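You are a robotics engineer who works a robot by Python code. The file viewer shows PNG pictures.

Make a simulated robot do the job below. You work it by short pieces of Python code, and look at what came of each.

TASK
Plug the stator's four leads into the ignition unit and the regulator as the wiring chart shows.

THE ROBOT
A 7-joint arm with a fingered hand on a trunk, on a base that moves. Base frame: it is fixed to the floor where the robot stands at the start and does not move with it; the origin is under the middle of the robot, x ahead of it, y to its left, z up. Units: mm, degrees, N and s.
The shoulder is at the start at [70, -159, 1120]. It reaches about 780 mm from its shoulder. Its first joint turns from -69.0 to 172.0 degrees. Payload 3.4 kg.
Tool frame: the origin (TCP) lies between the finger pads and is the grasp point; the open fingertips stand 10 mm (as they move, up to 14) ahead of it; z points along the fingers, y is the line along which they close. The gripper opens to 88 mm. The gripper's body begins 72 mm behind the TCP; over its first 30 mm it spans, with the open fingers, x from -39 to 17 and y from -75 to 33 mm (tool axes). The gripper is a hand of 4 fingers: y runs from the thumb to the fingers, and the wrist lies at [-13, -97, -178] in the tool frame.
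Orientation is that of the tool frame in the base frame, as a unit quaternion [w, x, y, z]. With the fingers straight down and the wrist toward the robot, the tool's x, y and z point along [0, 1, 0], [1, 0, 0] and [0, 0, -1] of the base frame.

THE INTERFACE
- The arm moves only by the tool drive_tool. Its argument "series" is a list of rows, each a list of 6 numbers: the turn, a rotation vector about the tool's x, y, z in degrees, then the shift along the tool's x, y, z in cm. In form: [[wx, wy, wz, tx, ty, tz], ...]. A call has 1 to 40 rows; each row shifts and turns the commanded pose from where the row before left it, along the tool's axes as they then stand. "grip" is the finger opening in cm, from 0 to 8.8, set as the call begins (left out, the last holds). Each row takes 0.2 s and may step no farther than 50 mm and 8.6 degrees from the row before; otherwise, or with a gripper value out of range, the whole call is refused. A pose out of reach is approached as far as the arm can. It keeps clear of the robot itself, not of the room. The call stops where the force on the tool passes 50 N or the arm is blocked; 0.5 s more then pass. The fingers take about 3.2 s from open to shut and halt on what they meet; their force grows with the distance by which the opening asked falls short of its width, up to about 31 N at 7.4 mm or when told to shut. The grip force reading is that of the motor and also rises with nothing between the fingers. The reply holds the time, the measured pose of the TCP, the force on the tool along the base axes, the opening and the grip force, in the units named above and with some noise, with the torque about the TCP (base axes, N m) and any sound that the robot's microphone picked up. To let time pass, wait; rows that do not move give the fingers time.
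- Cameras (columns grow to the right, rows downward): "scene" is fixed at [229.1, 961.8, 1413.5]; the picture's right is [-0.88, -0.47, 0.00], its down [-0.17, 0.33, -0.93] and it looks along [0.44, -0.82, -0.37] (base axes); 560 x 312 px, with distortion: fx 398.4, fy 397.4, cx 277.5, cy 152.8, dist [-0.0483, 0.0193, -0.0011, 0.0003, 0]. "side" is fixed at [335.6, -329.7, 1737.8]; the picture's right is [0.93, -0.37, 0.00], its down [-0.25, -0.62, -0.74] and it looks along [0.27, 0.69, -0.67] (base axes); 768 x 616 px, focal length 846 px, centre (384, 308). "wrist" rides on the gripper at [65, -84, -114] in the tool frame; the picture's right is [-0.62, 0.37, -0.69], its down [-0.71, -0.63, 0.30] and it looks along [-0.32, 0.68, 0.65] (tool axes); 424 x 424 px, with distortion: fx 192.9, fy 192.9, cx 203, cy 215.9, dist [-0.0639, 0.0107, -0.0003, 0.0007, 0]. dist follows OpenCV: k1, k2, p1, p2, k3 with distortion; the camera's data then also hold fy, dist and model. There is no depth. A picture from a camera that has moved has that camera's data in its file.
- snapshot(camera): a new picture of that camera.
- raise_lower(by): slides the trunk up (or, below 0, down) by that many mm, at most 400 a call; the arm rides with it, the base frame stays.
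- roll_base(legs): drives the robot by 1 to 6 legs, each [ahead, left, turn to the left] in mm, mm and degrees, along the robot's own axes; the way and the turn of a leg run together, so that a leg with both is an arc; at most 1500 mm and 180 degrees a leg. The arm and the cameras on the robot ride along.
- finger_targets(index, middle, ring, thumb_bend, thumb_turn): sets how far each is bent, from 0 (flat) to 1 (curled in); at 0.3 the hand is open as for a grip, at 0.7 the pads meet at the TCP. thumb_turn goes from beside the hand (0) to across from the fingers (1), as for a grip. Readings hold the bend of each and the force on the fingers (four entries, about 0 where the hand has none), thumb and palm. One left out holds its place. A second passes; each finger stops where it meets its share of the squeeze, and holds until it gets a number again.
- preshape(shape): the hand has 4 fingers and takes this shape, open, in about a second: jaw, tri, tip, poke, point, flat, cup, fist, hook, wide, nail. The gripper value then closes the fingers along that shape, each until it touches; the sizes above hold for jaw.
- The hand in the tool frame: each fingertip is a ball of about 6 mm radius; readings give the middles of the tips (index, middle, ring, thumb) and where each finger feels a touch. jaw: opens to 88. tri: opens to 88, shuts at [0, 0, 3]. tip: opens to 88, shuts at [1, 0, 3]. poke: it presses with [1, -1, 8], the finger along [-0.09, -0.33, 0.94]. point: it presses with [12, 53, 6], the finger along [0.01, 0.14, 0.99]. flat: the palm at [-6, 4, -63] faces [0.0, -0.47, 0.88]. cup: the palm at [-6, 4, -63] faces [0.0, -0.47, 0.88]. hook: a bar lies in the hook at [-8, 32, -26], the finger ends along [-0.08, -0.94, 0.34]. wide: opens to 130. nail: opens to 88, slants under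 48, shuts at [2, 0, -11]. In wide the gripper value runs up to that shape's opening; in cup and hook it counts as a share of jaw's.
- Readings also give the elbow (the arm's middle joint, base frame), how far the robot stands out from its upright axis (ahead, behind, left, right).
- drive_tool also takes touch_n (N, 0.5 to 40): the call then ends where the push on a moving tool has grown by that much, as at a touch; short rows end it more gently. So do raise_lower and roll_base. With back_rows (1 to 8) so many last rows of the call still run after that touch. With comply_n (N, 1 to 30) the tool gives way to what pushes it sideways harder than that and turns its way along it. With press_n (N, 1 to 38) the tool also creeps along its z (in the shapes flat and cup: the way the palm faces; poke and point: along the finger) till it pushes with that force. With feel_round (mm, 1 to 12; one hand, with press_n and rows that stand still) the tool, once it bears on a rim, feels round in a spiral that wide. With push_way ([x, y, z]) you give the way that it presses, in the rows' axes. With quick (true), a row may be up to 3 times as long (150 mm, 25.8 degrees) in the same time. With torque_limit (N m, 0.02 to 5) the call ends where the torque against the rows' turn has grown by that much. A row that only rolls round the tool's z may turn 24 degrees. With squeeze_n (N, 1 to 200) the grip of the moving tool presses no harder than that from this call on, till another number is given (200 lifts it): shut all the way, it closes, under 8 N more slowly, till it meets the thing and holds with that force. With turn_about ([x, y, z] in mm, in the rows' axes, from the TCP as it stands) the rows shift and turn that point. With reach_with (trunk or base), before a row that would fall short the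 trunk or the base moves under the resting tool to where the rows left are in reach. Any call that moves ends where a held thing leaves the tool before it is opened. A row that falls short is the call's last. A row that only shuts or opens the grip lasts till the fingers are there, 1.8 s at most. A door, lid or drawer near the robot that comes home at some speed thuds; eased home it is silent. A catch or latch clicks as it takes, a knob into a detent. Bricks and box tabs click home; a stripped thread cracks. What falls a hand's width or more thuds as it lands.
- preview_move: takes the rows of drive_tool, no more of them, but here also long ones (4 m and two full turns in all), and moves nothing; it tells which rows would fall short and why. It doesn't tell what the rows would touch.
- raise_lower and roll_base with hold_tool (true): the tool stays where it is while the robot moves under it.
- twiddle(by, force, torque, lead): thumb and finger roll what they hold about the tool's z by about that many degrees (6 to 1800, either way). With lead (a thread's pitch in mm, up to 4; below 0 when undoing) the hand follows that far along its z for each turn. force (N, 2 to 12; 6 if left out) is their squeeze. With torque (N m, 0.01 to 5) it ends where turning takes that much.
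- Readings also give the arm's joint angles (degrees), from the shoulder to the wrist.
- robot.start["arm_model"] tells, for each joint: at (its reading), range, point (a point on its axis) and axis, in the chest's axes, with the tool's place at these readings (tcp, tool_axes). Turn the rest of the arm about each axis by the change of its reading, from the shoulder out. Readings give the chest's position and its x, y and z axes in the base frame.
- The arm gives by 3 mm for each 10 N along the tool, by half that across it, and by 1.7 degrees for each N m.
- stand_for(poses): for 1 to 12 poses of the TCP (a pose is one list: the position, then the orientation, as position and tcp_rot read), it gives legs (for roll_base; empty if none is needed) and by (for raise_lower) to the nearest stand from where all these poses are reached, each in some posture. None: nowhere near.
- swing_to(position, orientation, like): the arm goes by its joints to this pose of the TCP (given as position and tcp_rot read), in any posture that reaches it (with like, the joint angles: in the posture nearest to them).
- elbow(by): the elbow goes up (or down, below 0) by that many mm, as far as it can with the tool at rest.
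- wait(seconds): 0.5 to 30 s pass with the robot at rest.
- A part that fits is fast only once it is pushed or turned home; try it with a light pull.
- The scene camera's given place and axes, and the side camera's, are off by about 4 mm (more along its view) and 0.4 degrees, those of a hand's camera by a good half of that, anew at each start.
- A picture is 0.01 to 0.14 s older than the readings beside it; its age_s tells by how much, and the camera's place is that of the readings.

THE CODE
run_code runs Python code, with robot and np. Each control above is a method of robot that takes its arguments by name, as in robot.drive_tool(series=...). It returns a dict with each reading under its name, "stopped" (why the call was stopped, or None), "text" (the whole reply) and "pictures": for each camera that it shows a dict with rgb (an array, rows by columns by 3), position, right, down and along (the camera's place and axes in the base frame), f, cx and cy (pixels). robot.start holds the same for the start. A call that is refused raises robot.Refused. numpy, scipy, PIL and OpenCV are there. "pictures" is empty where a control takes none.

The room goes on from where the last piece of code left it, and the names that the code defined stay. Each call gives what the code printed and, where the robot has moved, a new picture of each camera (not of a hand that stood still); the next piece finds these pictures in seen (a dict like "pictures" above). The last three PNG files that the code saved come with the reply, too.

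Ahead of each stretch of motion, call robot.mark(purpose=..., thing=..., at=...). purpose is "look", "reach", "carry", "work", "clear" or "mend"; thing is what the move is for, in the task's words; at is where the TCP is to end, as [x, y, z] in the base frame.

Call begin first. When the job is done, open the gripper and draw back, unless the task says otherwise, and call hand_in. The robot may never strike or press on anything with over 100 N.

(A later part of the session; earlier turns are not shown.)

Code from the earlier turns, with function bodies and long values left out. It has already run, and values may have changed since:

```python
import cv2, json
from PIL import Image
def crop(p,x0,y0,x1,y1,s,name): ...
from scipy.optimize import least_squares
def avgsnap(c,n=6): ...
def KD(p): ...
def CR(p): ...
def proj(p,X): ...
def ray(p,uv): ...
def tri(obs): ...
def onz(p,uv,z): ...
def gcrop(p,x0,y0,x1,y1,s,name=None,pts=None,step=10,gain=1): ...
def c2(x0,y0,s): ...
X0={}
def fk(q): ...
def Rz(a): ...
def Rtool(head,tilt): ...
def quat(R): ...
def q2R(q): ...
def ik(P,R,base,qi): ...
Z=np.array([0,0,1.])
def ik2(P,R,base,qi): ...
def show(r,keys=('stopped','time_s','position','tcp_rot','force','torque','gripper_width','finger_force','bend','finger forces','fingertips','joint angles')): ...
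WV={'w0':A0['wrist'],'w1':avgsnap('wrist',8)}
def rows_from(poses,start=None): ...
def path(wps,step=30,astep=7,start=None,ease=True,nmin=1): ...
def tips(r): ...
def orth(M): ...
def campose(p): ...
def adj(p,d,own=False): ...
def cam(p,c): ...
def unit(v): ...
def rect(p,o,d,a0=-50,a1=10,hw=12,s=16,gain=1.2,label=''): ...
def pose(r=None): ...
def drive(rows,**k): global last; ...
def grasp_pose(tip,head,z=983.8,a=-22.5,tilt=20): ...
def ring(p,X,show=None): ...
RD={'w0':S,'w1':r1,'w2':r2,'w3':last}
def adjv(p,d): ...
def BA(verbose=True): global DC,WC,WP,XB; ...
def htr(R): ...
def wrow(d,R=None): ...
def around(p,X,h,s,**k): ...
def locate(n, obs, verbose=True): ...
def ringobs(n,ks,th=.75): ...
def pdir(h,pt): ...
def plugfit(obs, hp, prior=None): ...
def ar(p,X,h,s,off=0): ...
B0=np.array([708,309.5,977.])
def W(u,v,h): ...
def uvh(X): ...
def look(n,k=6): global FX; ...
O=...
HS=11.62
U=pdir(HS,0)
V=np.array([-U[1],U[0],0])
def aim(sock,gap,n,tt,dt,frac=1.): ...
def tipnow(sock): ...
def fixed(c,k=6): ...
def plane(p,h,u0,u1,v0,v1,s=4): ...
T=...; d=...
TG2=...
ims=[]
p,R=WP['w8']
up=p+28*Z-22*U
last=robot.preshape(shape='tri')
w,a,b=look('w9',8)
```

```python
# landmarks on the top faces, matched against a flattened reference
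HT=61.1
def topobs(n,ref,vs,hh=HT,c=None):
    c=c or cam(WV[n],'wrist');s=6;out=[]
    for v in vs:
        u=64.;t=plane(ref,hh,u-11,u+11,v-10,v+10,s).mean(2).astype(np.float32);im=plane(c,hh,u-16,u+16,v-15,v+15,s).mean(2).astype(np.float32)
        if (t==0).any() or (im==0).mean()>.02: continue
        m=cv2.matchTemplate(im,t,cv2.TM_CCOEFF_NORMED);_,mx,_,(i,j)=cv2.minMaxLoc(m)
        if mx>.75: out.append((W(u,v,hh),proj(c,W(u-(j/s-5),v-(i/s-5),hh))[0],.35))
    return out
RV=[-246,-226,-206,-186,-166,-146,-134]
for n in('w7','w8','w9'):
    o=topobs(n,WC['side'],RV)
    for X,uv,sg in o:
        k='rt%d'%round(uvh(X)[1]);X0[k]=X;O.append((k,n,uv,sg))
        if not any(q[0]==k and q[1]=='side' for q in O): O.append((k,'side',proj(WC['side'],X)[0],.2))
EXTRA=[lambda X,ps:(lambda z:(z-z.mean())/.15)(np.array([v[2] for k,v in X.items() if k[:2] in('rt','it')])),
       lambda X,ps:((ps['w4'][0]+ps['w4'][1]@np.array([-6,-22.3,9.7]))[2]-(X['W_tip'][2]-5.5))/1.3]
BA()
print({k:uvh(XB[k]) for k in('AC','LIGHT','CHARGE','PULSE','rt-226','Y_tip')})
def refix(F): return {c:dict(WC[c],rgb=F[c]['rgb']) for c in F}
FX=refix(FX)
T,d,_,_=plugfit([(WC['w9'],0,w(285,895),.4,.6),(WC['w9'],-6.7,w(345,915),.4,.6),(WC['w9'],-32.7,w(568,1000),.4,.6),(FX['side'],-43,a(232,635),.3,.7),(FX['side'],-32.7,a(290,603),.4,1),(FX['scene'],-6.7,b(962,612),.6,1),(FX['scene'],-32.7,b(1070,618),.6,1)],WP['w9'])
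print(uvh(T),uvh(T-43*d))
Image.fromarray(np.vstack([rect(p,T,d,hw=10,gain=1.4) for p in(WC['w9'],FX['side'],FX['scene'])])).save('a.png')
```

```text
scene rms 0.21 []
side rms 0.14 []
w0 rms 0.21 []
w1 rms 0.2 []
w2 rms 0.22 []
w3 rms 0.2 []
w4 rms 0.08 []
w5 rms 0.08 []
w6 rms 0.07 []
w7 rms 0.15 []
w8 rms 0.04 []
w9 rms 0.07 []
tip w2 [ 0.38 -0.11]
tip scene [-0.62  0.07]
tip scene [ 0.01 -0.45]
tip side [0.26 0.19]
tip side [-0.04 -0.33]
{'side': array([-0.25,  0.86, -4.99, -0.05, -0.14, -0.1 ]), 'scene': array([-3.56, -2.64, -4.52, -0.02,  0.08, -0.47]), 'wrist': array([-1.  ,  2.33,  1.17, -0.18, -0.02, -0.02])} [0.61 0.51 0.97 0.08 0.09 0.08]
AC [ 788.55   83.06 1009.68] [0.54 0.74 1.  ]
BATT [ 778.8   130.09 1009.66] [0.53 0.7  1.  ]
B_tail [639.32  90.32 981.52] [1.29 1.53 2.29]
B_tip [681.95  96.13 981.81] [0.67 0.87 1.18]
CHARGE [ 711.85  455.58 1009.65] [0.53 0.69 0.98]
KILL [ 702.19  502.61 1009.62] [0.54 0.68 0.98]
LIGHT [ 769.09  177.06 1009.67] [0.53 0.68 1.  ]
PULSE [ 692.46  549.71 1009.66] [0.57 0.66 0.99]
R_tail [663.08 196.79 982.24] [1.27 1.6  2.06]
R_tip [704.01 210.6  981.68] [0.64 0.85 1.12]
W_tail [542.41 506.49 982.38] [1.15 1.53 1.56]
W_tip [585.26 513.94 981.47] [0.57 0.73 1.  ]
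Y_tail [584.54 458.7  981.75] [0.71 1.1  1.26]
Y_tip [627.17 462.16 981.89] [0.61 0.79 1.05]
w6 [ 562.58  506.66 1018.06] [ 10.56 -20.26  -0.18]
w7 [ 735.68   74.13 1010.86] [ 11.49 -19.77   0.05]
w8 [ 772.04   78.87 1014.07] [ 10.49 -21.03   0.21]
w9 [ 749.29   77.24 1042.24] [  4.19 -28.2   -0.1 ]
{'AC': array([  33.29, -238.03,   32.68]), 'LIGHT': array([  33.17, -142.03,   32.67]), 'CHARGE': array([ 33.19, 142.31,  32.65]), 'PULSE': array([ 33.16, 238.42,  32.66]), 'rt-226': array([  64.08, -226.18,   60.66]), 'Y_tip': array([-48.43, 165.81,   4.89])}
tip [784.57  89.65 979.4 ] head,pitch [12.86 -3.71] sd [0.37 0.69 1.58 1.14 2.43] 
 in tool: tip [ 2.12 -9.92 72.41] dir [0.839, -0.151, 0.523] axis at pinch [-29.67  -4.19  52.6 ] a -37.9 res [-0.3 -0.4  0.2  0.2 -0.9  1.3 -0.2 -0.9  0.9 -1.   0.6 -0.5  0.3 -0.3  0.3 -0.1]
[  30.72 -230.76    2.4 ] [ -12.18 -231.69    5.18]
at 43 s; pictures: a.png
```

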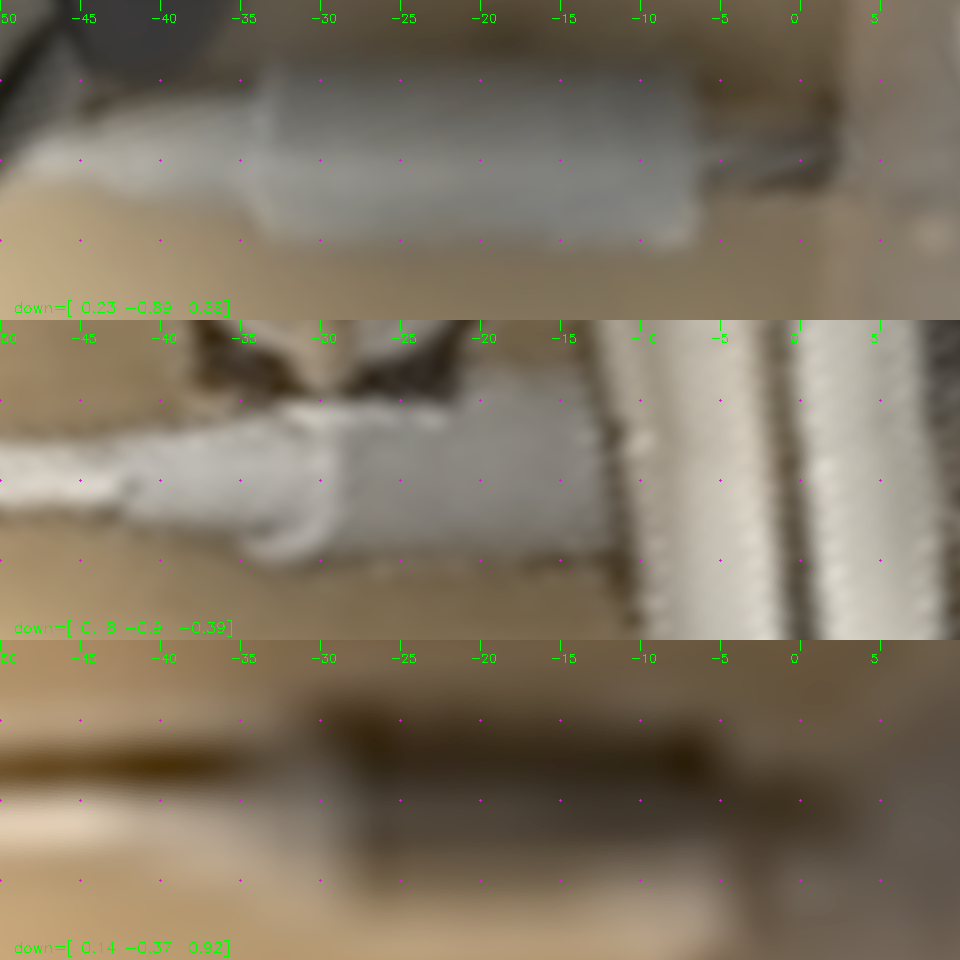

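```python
ZP=981.7
def flatfit(obs,T0,h0):
    def f(x):
        d=pdir(x[2],0);t0=np.array([x[0],x[1],ZP]);res=[]
        for c,a,uv,s1,s2 in obs:
            q=proj(c,[t0+a*d,t0+(a+1)*d]);t=unit(q[1]-q[0]);e=q[0]-uv
            res+=[(e[0]*t[1]-e[1]*t[0])/s1,e@t/s2]
        return res
    s=least_squares(f,[T0[0],T0[1],h0]);t0=np.array([*s.x[:2],ZP]);print('tip',t0,uvh(t0),'head',s.x[2],s.fun.round(1));return t0,s.x[2]
TW,HW=flatfit([(WC['w9'],0,w(285,895),.4,.6),(WC['w9'],-6.7,w(345,915),.4,.6),(WC['w9'],-32.7,w(568,1000),.4,.6),(FX['side'],-43,a(232,635),.3,.7),(FX['side'],-32.7,a(290,603),.4,1)],T,13)
gp,gR=grasp_pose(TW,HW,z=ZP+1.2,a=-27.7,tilt=0)
robot.mark(purpose='mend',thing="the white lead's plug, to grip it anew",at=gp.tolist())
rows=path([(gp+[0,0,25],gR),(gp+[0,0,4],gR)],step=12,astep=5,start=WP['w9']);print(robot.preview_move(series=rows)['text'])
drive(rows,grip=3.0);print(gp)
w,a,b=look('w10')
locate('w10',topobs('w10',WC['side'],RV,60.66))
```

```text
tip [784.31  90.51 981.7 ] [  30.64 -229.87    4.7 ] head 14.101736769475899 [-0.4 -0.   0.2  0.3 -0.6  1.1 -0.7 -1.4  1.7 -1. ]
every row is in reach
fingertips at the last pose, as now bent (base frame): [[777.0, 37.0, 988.0], [763.0, 33.0, 987.0], [735.0, 84.0, 1036.0], [745.0, 133.0, 989.0]]
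stopped=None; time_s=47.0; position=[760.3, 84.0, 989.4]; tcp_rot=[0.0, 0.992, 0.124, 0.001]; force=[-0.4, -0.4, -0.2]; torque=[-0.01, 0.01, 0.0]; gripper_width=28.1; finger_force=0.0; bend=[0.57, 0.57, 0.95, 0.57, 1.0]; finger forces=[0.0, 0.0, 0.1, 0.0, 0.0, 0.0]; fingertips=[[7.2, 20.9, 3.1], [-7.4, 20.6, 3.2], [-21.4, -6.2, -45.7], [0.5, -21.8, 3.1]]; joint angles=[120.0, 45.0, 34.3, 51.1, -90.3, -75.8, 88.6]
  extra {"joints allow a turn about the tool's z of": [20.0, -110.0]}
  campose [760.3  84.  989.4] head/tilt/roll [14.25 -0.11 -0.01]
[757.52  83.47 985.9 ]
w10 [759.46  83.3  989.24] [14.31 -0.14 -0.  ] res [-0.1 -0.   0.3 -0.3 -0.3  0.3  0.2 -0.1  0.1  0.2]
at 47 s; pictures: scene, wrist, side, a.png, b.png
```

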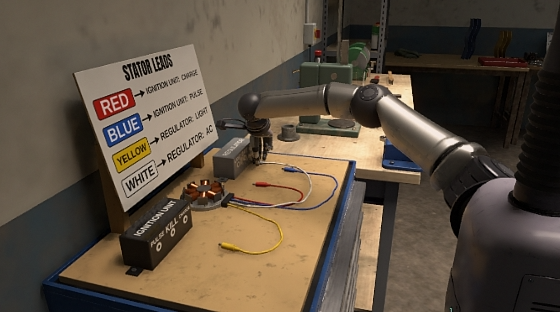

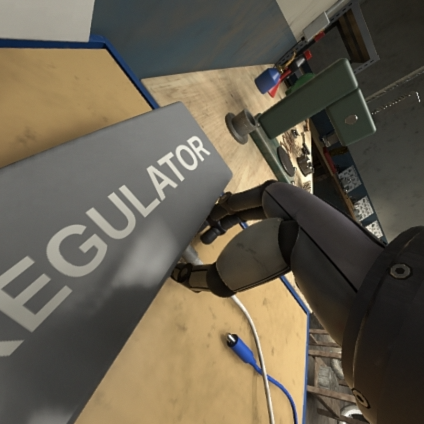

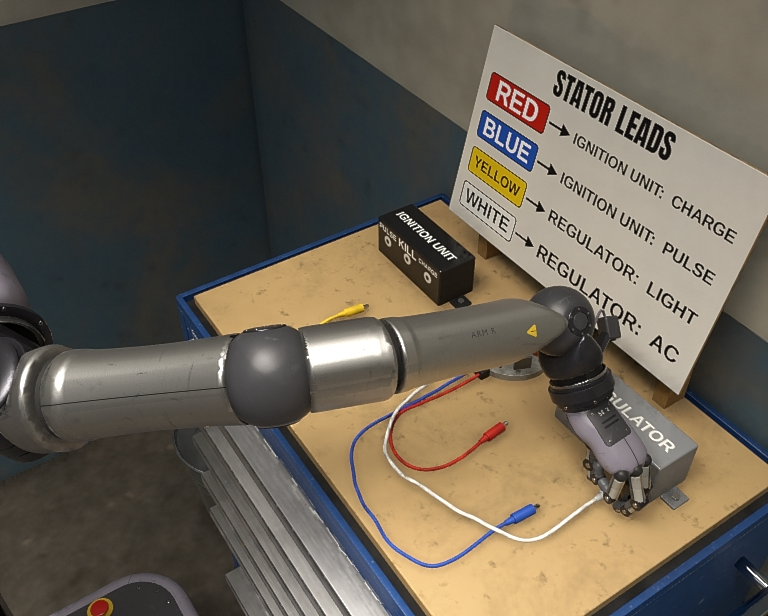

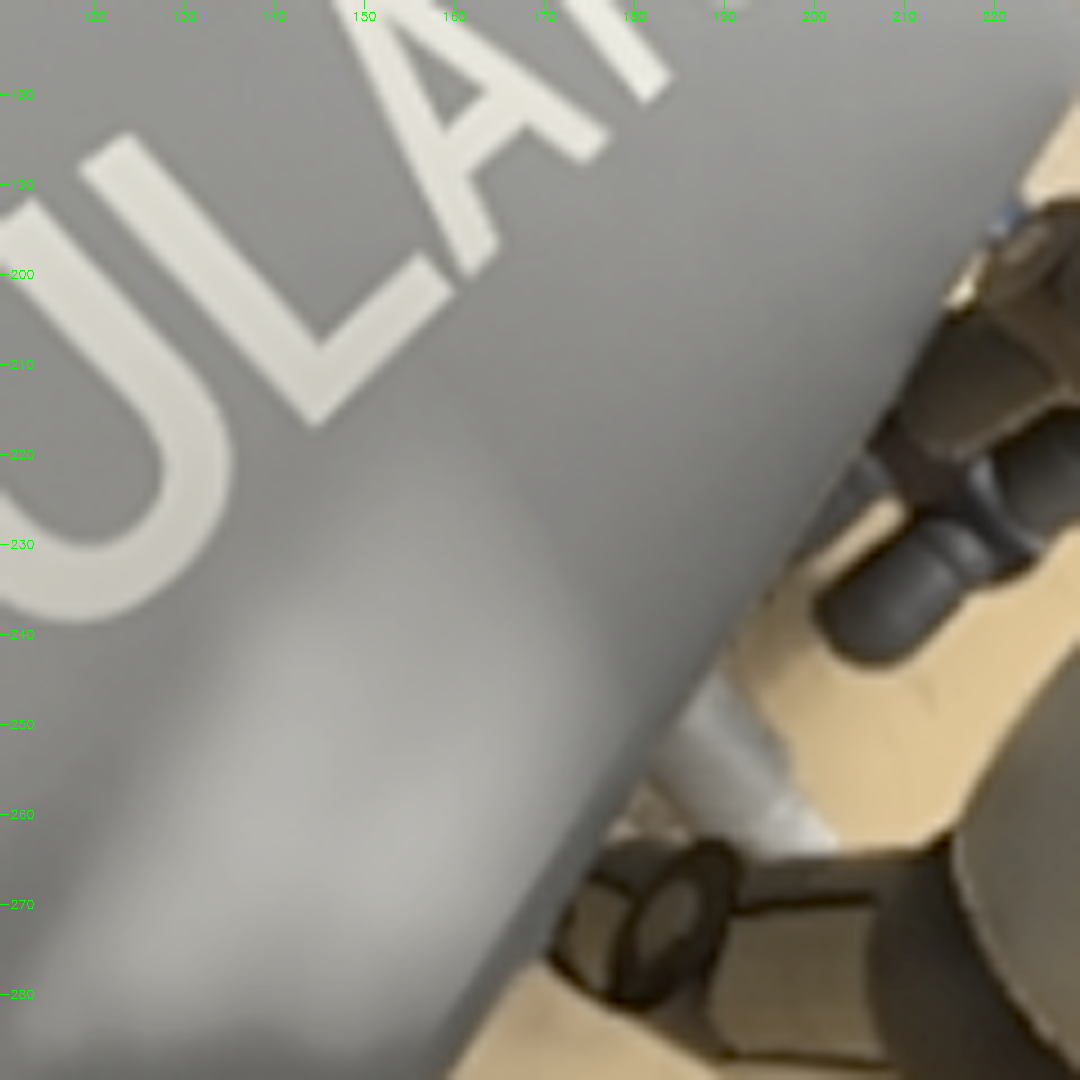

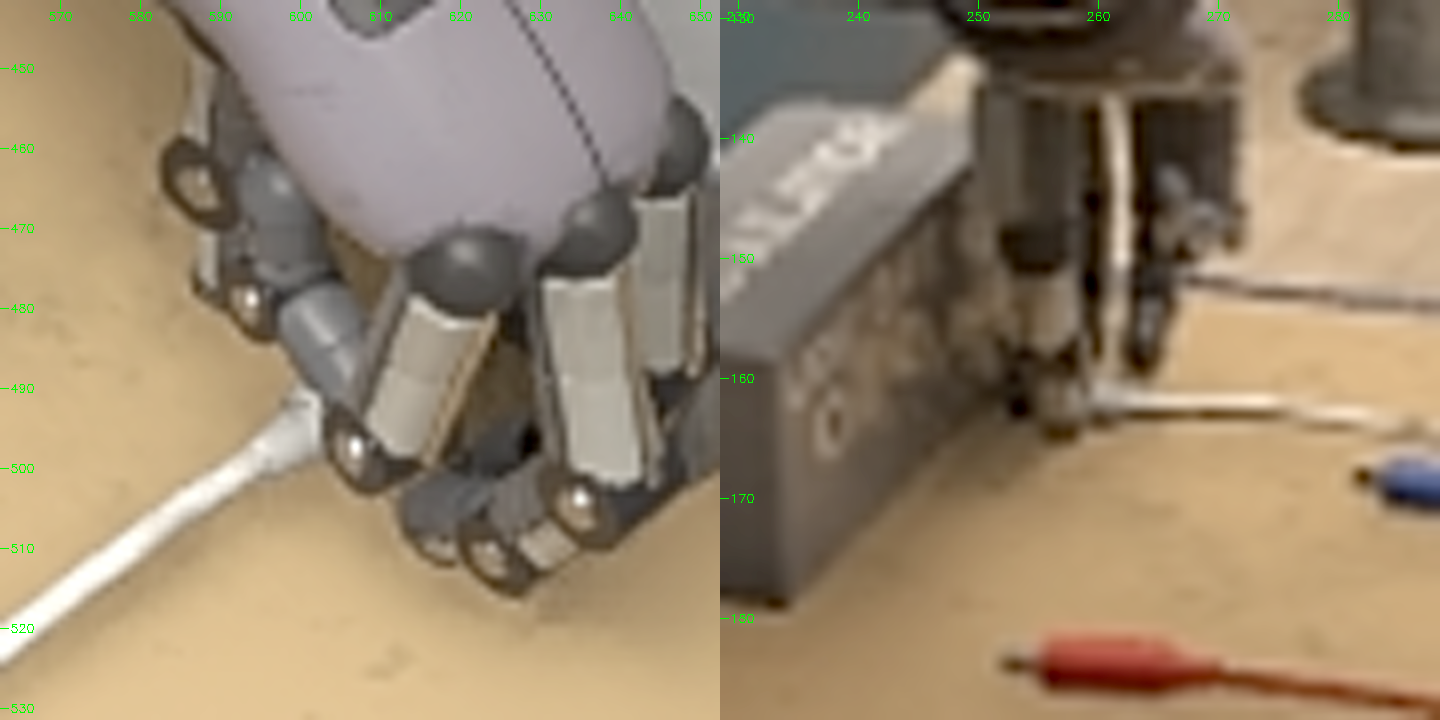

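```python
gp,gR=grasp_pose(TW,HW,z=ZP+1.2,a=-28.2,tilt=0)
e=gp-WP['w10'][0];e[2]=0;print(e)
drive([wrow(e/2+[0,0,-1.])]*2+[wrow([0,0,-.8])]*7,touch_n=3)
drive([[0]*6]*1,grip=0,squeeze_n=200)
w,a,b=look('w11')
locate('w11',topobs('w11',WC['side'],RV,60.66))
```

```text
[-2.43  0.05  0.  ]
stopped=stopped in row 9: the force on the tool changed by as much as was asked; the commanded pose now lies on the row's line, as far along as the tool got; time_s=49.2; position=[756.4, 82.8, 985.7]; tcp_rot=[-0.001, 0.992, 0.124, 0.001]; force=[0.0, 0.1, 0.8]; torque=[0.0, 0.02, 0.02]; gripper_width=29.4; finger_force=0.1; bend=[0.57, 0.56, 0.95, 0.57, 1.0]; finger forces=[0.0, 0.1, 0.0, 0.0, 0.8, 0.1]; fingertips=[[7.2, 20.9, 3.1], [-7.4, 20.6, 3.2], [-21.4, -6.2, -45.7], [0.5, -21.8, 3.1]]; joint angles=[120.7, 45.8, 33.6, 53.0, -90.6, -75.4, 89.7]
  extra {'touch': [None, None, None, [2.2, -25.5, 9.5]], "joints allow a turn about the tool's z of": [20.0, -110.0], 'stopped in row 9': "the force on the tool changed by as much as was asked; the commanded pose now lies on the row's line, as far along as the tool got"}
  campose [756.4  82.8 985.7] head/tilt/roll [14.25 -0.13  0.1 ]
stopped=None; time_s=51.3; position=[756.3, 84.3, 985.5]; tcp_rot=[0.0, 0.992, 0.124, 0.002]; force=[0.6, 0.5, 4.0]; torque=[0.0, -0.02, 0.0]; gripper_width=1.6; finger_force=31.4; bend=[0.69, 0.69, 0.99, 0.69, 1.0]; finger forces=[14.4, 14.5, 0.0, 0.0, 28.8, 0.1]; fingertips=[[8.4, 6.7, 3.0], [-7.7, 6.8, 3.6], [-20.7, -6.4, -52.3], [-3.1, -7.8, 2.0]]; joint angles=[120.7, 45.7, 33.6, 52.9, -90.7, -75.4, 89.7]
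  extra {'mean force': [0.18, 0.23, 2.05], 'touch': [[6.6, 4.3, 4.4], [-8.5, 5.7, 4.1], None, [-2.0, -4.8, 3.0]], "joints allow a turn about the tool's z of": [20.0, -110.0]}
  campose [756.3  84.3 985.5] head/tilt/roll [14.25 -0.23 -0.03]
w11 [756.03  83.13 986.16] [14.22 -0.2  -0.1 ] res [ 0.   0.   0.3 -0.2 -0.4  0.3  0.3 -0.2]
at 51 s; pictures: scene, wrist, side, a.png, b.png
```

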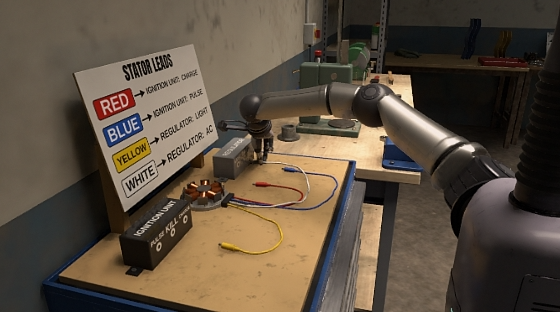

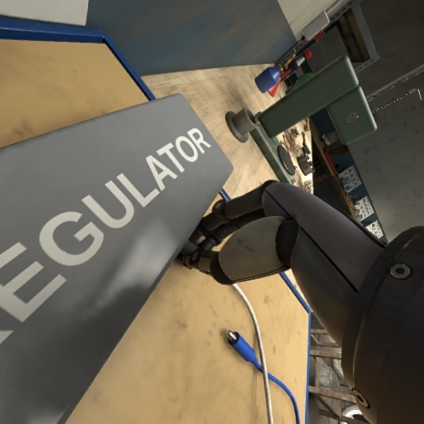

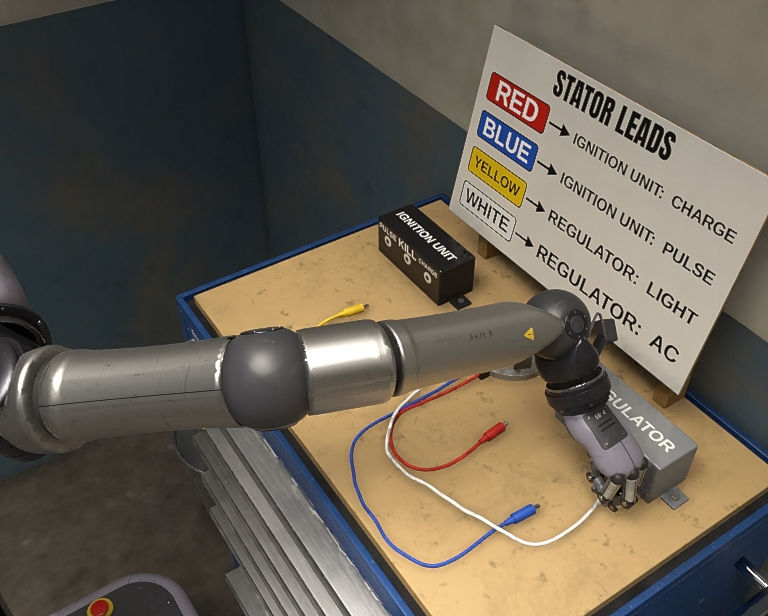

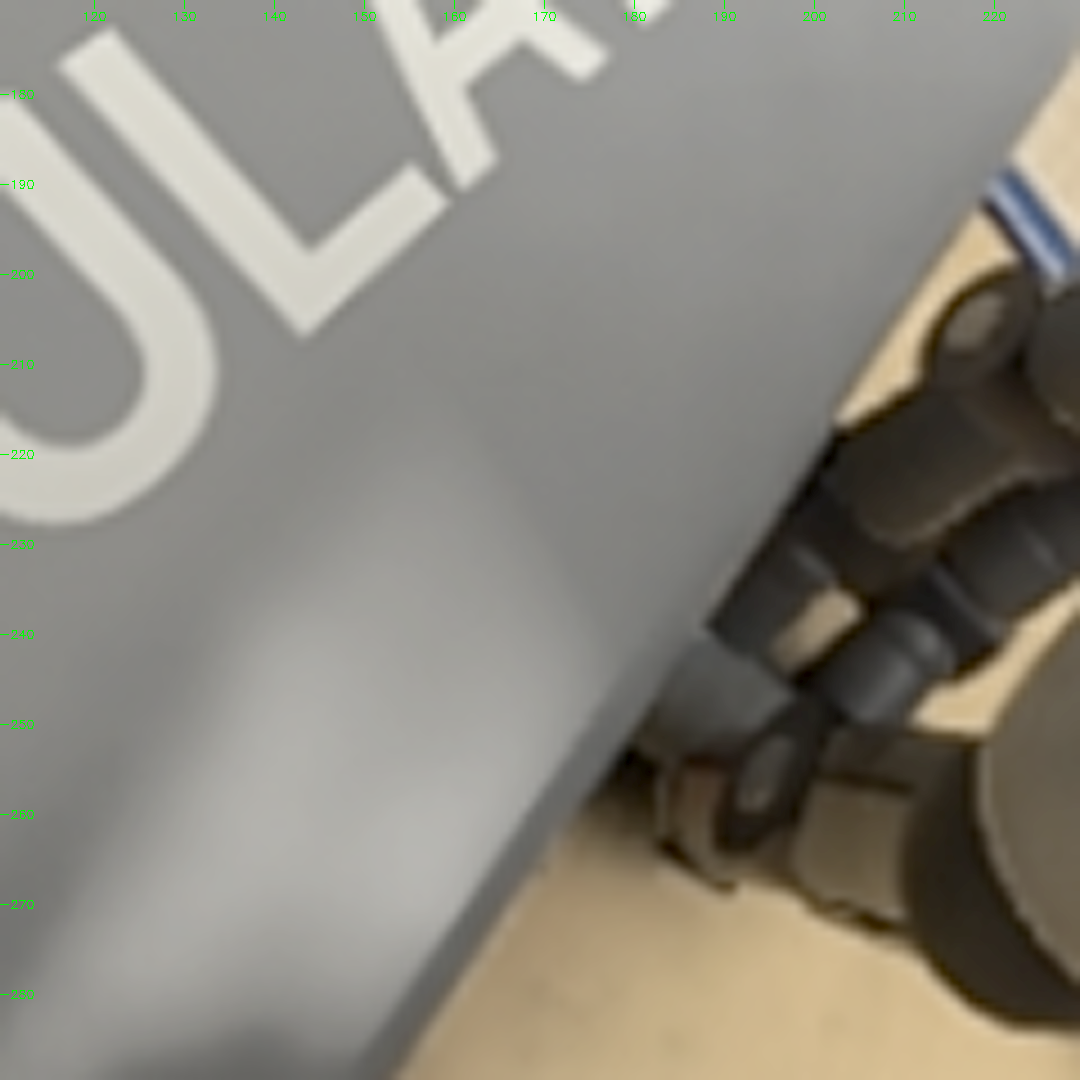

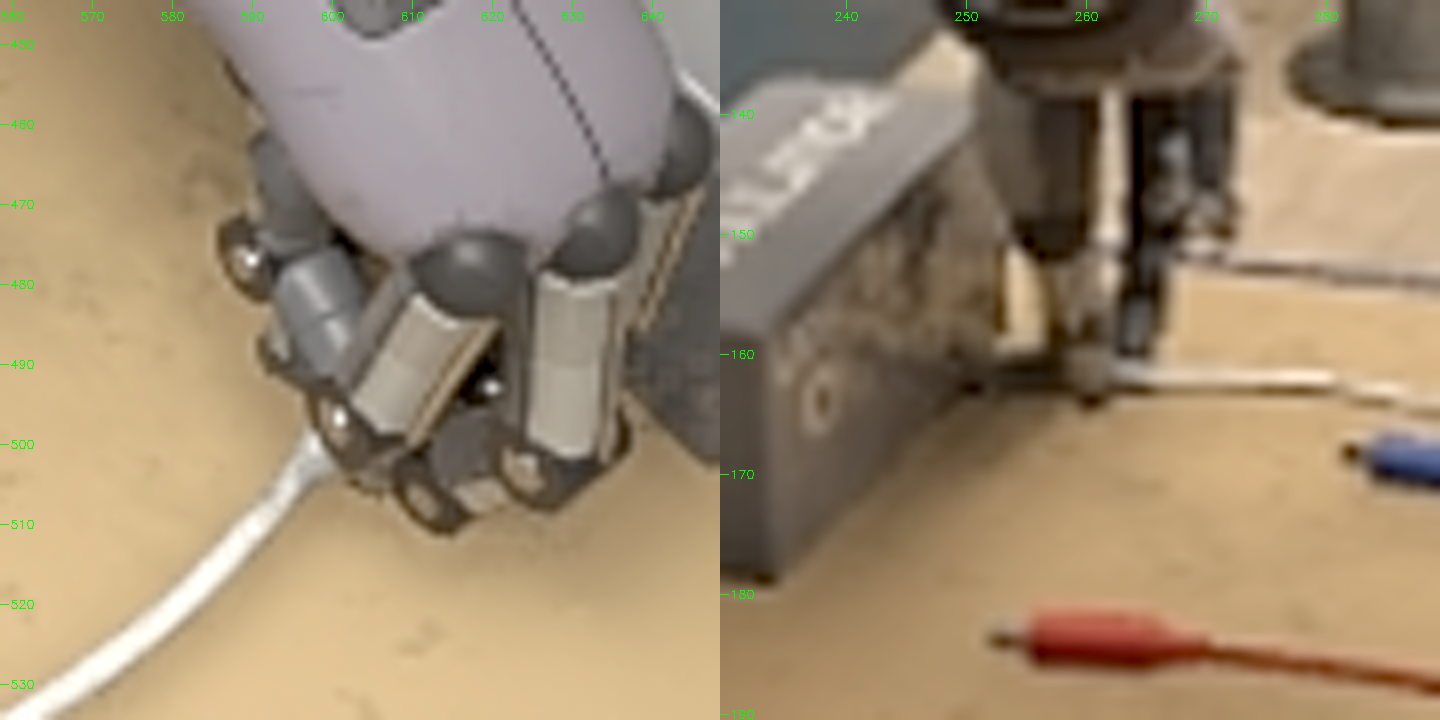

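```python
e=onz(WC['w11'],w(707,627),ZP+3)-onz(WC['w11'],w(795,688),ZP+3);h1=np.degrees(np.arctan2(e[1],e[0]))
e=onz(FX['side'],a(318,452),ZP)-onz(FX['side'],a(270,502),ZP);h2=np.degrees(np.arctan2(e[1],e[0]));print(h1,h2)
yaw=np.clip((h1+h2)/2-14.2,5,20)
p,R=WP['w11'];end=W(-22,-238,36)
robot.mark(purpose='carry',thing="the white lead's plug, to the regulator's AC socket",at=end.tolist())
rows=path([(p+7*Z-4*U,R),(end,Rtool(HS-yaw,0))],step=7,astep=3,start=WP['w11']);print(robot.preview_move(series=rows)['text'])
drive(rows)
w,a,b=look('w12')
locate('w12',topobs('w12',WC['side'],RV,60.66))
```

```text
26.997978859064478 23.397437851931738
every row is in reach
fingertips at the last pose, as now bent (base frame): [[741.0, 66.0, 1009.0], [725.0, 65.0, 1009.0], [712.0, 78.0, 1064.0], [730.0, 79.0, 1010.0]]
stopped=stopped in row 5: the held thing left the tool; the commanded pose is now the measured one; time_s=52.7; position=[742.7, 77.9, 1003.4]; tcp_rot=[-0.001, 0.998, 0.068, 0.001]; force=[-0.1, 0.0, 0.0]; torque=[0.04, 0.0, 0.03]; gripper_width=0.0; finger_force=19.4; bend=[0.73, 0.71, 1.0, 0.76, 1.0]; finger forces=[0.0, 0.0, 0.1, 0.1, 0.0, 0.0]; fingertips=[[6.0, -0.3, 0.9], [-7.8, 4.5, 2.3], [-20.5, -2.9, -54.8], [-0.6, 3.3, -1.7]]; joint angles=[123.3, 45.5, 32.4, 53.0, -89.5, -80.6, 93.5]
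  extra {"joints allow a turn about the tool's z of": [20.0, -120.0], 'stopped in row 5': 'the held thing left the tool; the commanded pose is now the measured one'}
  campose [ 742.7   77.9 1003.4] head/tilt/roll [ 7.8  -0.12  0.11]
w12 [ 743.2    78.38 1002.84] [ 7.81 -0.16  0.03] res [ 0.1 -0.2 -0.3 -0.  -0.1 -0.4  0.3  0.8]
at 53 s; pictures: scene, wrist, side, a.png, b.png
```

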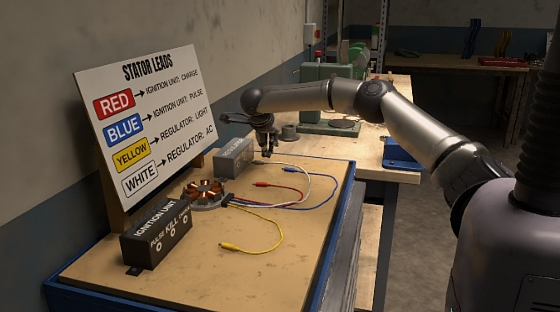

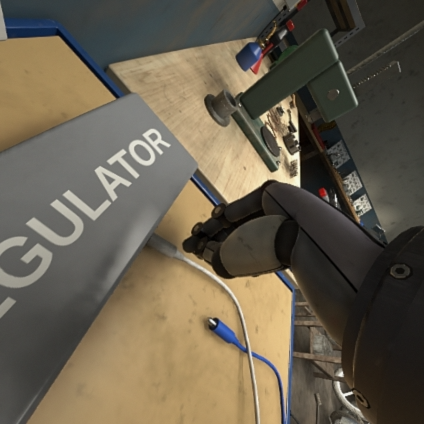

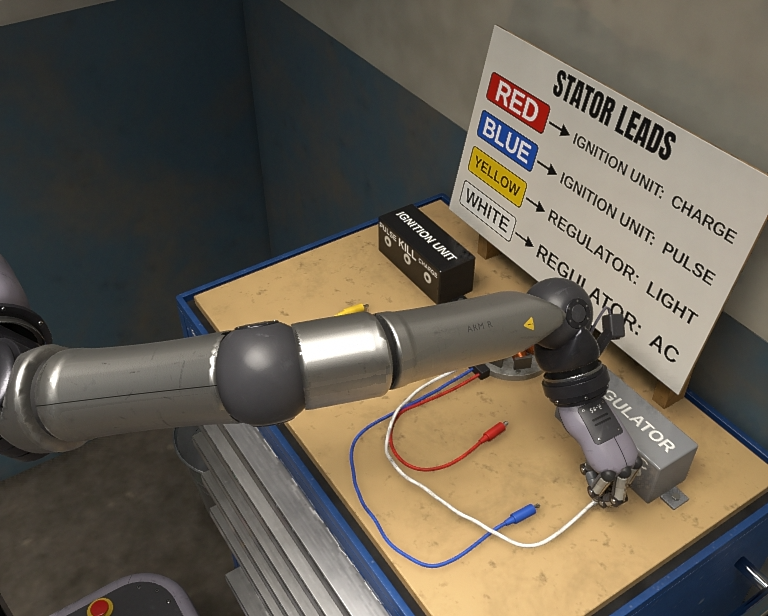

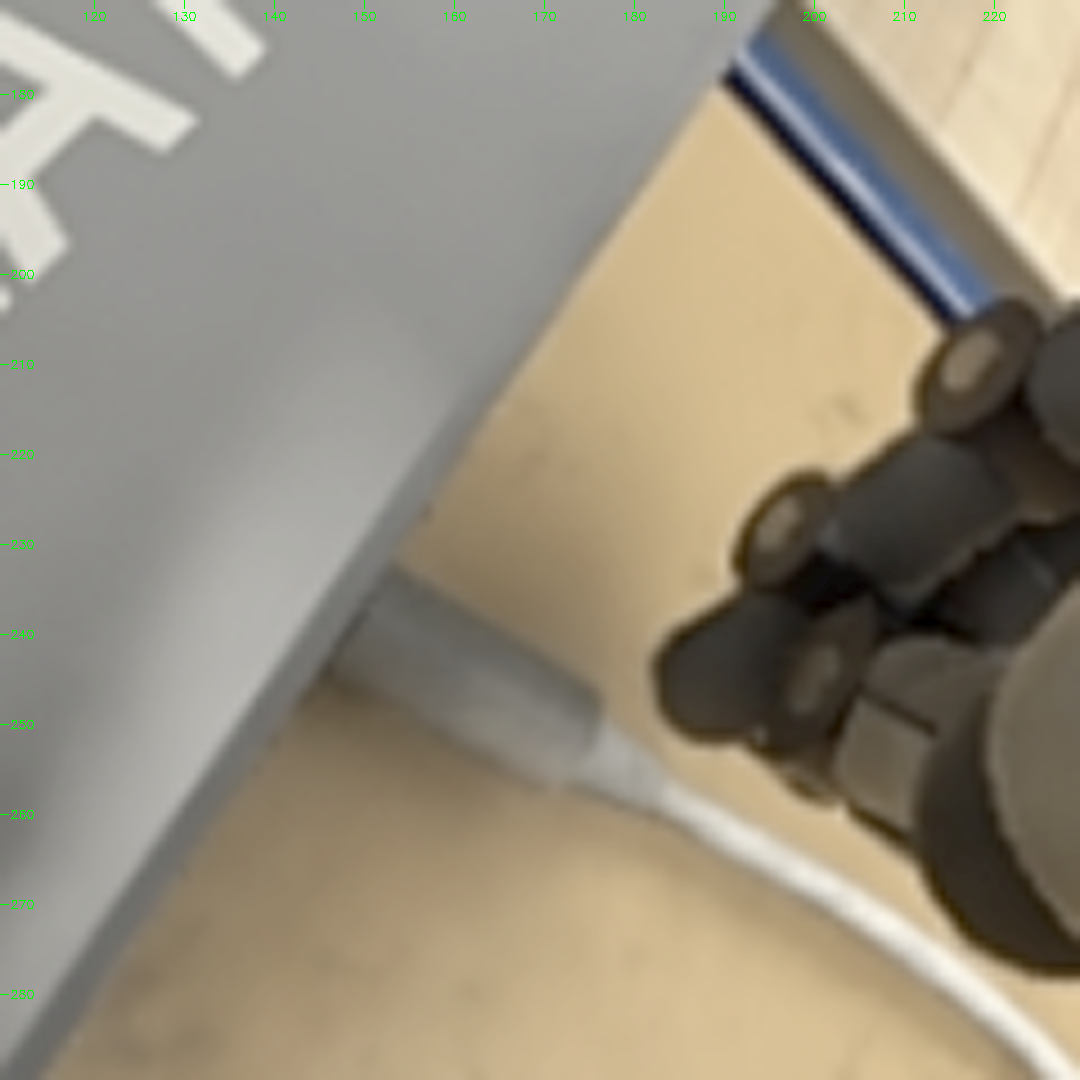

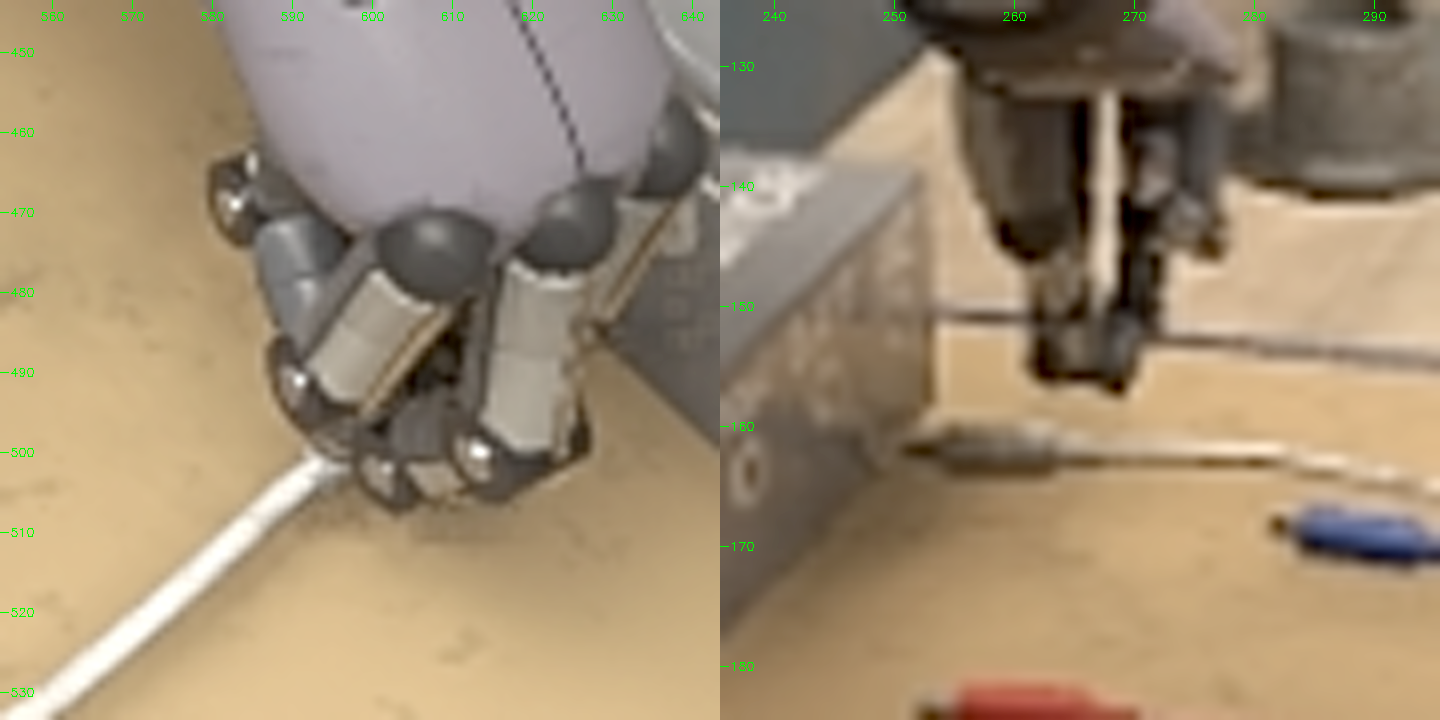

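```python
FX=refix(FX)
TW,HW=flatfit([(WC['w12'],-32.7,w(572,742),.4,.6),(WC['w12'],-43,w(660,797),.4,.6),(WC['w12'],-8,w(365,620),.5,5),(FX['side'],-46,a(312,466),.3,5),(FX['scene'],0,b(915,450),.6,.7)],TW,18)
Image.fromarray(np.vstack([rect(p,TW,pdir(HW,0),a0=-60,hw=10,gain=1.4) for p in(WC['w12'],FX['side'],FX['scene'])])).save('a.png')
print(uvh(WP['w12'][0]))
```

```text
tip [778.31  92.87 981.7 ] [  25.24 -226.35    4.7 ] head 20.565014753684597 [ 1.2 -0.7  1.1  0.9 -0.3  0.2 -1.7 -0.6 -0.3 -0.6]
[ -12.07 -233.48   25.84]
at 53 s; pictures: a.png
```

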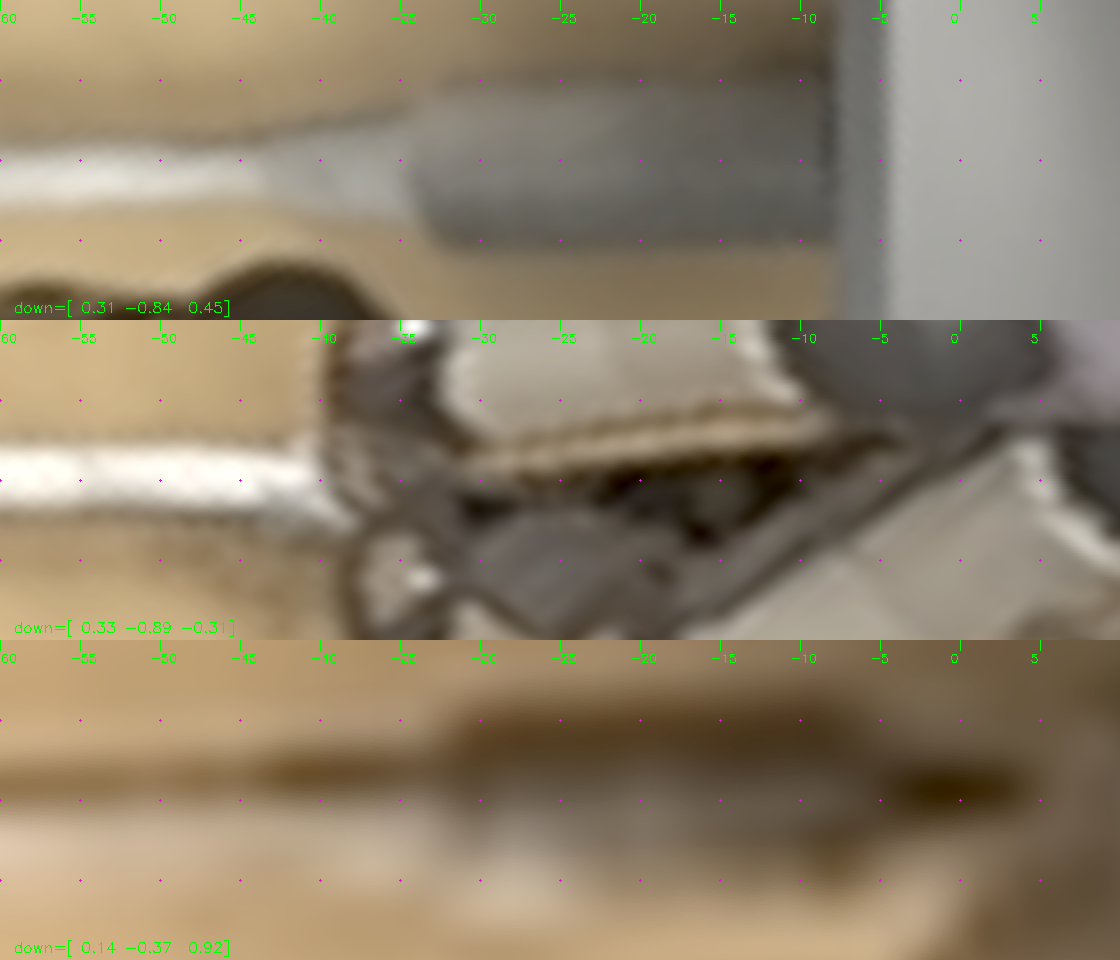

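```python
gp,gR=grasp_pose(TW,HW,z=ZP+.5,a=-24.3,tilt=0)
robot.mark(purpose='mend',thing="the white lead's plug, to grip it anew",at=gp.tolist())
rows=path([(gp+[0,0,15],gR),(gp+[0,0,3.5],gR)],step=5,astep=3,start=WP['w12']);print(len(rows),robot.preview_move(series=rows)['text'])
drive(rows,grip=2.4);print(gp)
w,a,b=look('w13')
locate('w13',topobs('w13',WC['side'],RV,60.66))
Image.fromarray(np.vstack([rect(p,TW,pdir(HW,0),a0=-60,hw=10,gain=1.4) for p in(WC['w13'],refix(FX)['side'])])).save('c.png')
```

```text
8 every row is in reach
fingertips at the last pose, as now bent (base frame): [[761.0, 88.0, 990.0], [750.0, 78.0, 988.0], [735.0, 80.0, 1045.0], [756.0, 81.0, 991.0]]
stopped=None; time_s=54.9; position=[757.9, 84.3, 988.5]; tcp_rot=[-0.002, 0.984, 0.176, -0.004]; force=[0.4, -0.3, 0.6]; torque=[-0.03, 0.01, 0.02]; gripper_width=23.2; finger_force=0.0; bend=[0.59, 0.58, 0.95, 0.6, 1.0]; finger forces=[0.0, 0.0, 0.0, 0.1, 0.0, 0.1]; fingertips=[[8.2, 18.4, 3.2], [-7.9, 18.3, 4.0], [-20.7, -6.1, -46.7], [0.0, -18.7, 3.5]]; joint angles=[123.6, 47.3, 32.0, 56.3, -90.9, -72.4, 85.4]
  extra {"joints allow a turn about the tool's z of": [20.0, -100.0]}
  campose [757.9  84.3 988.5] head/tilt/roll [20.28  0.41  0.31]
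[755.67  84.05 985.2 ]
w13 [756.49  83.86 989.13] [20.32  0.3   0.25] res [-0.2  0.5  0.5  0.5  0.4  0.9  0.4  0.  -0.6 -0.7]
at 55 s; pictures: scene, wrist, side, a.png, b.png, c.png
```

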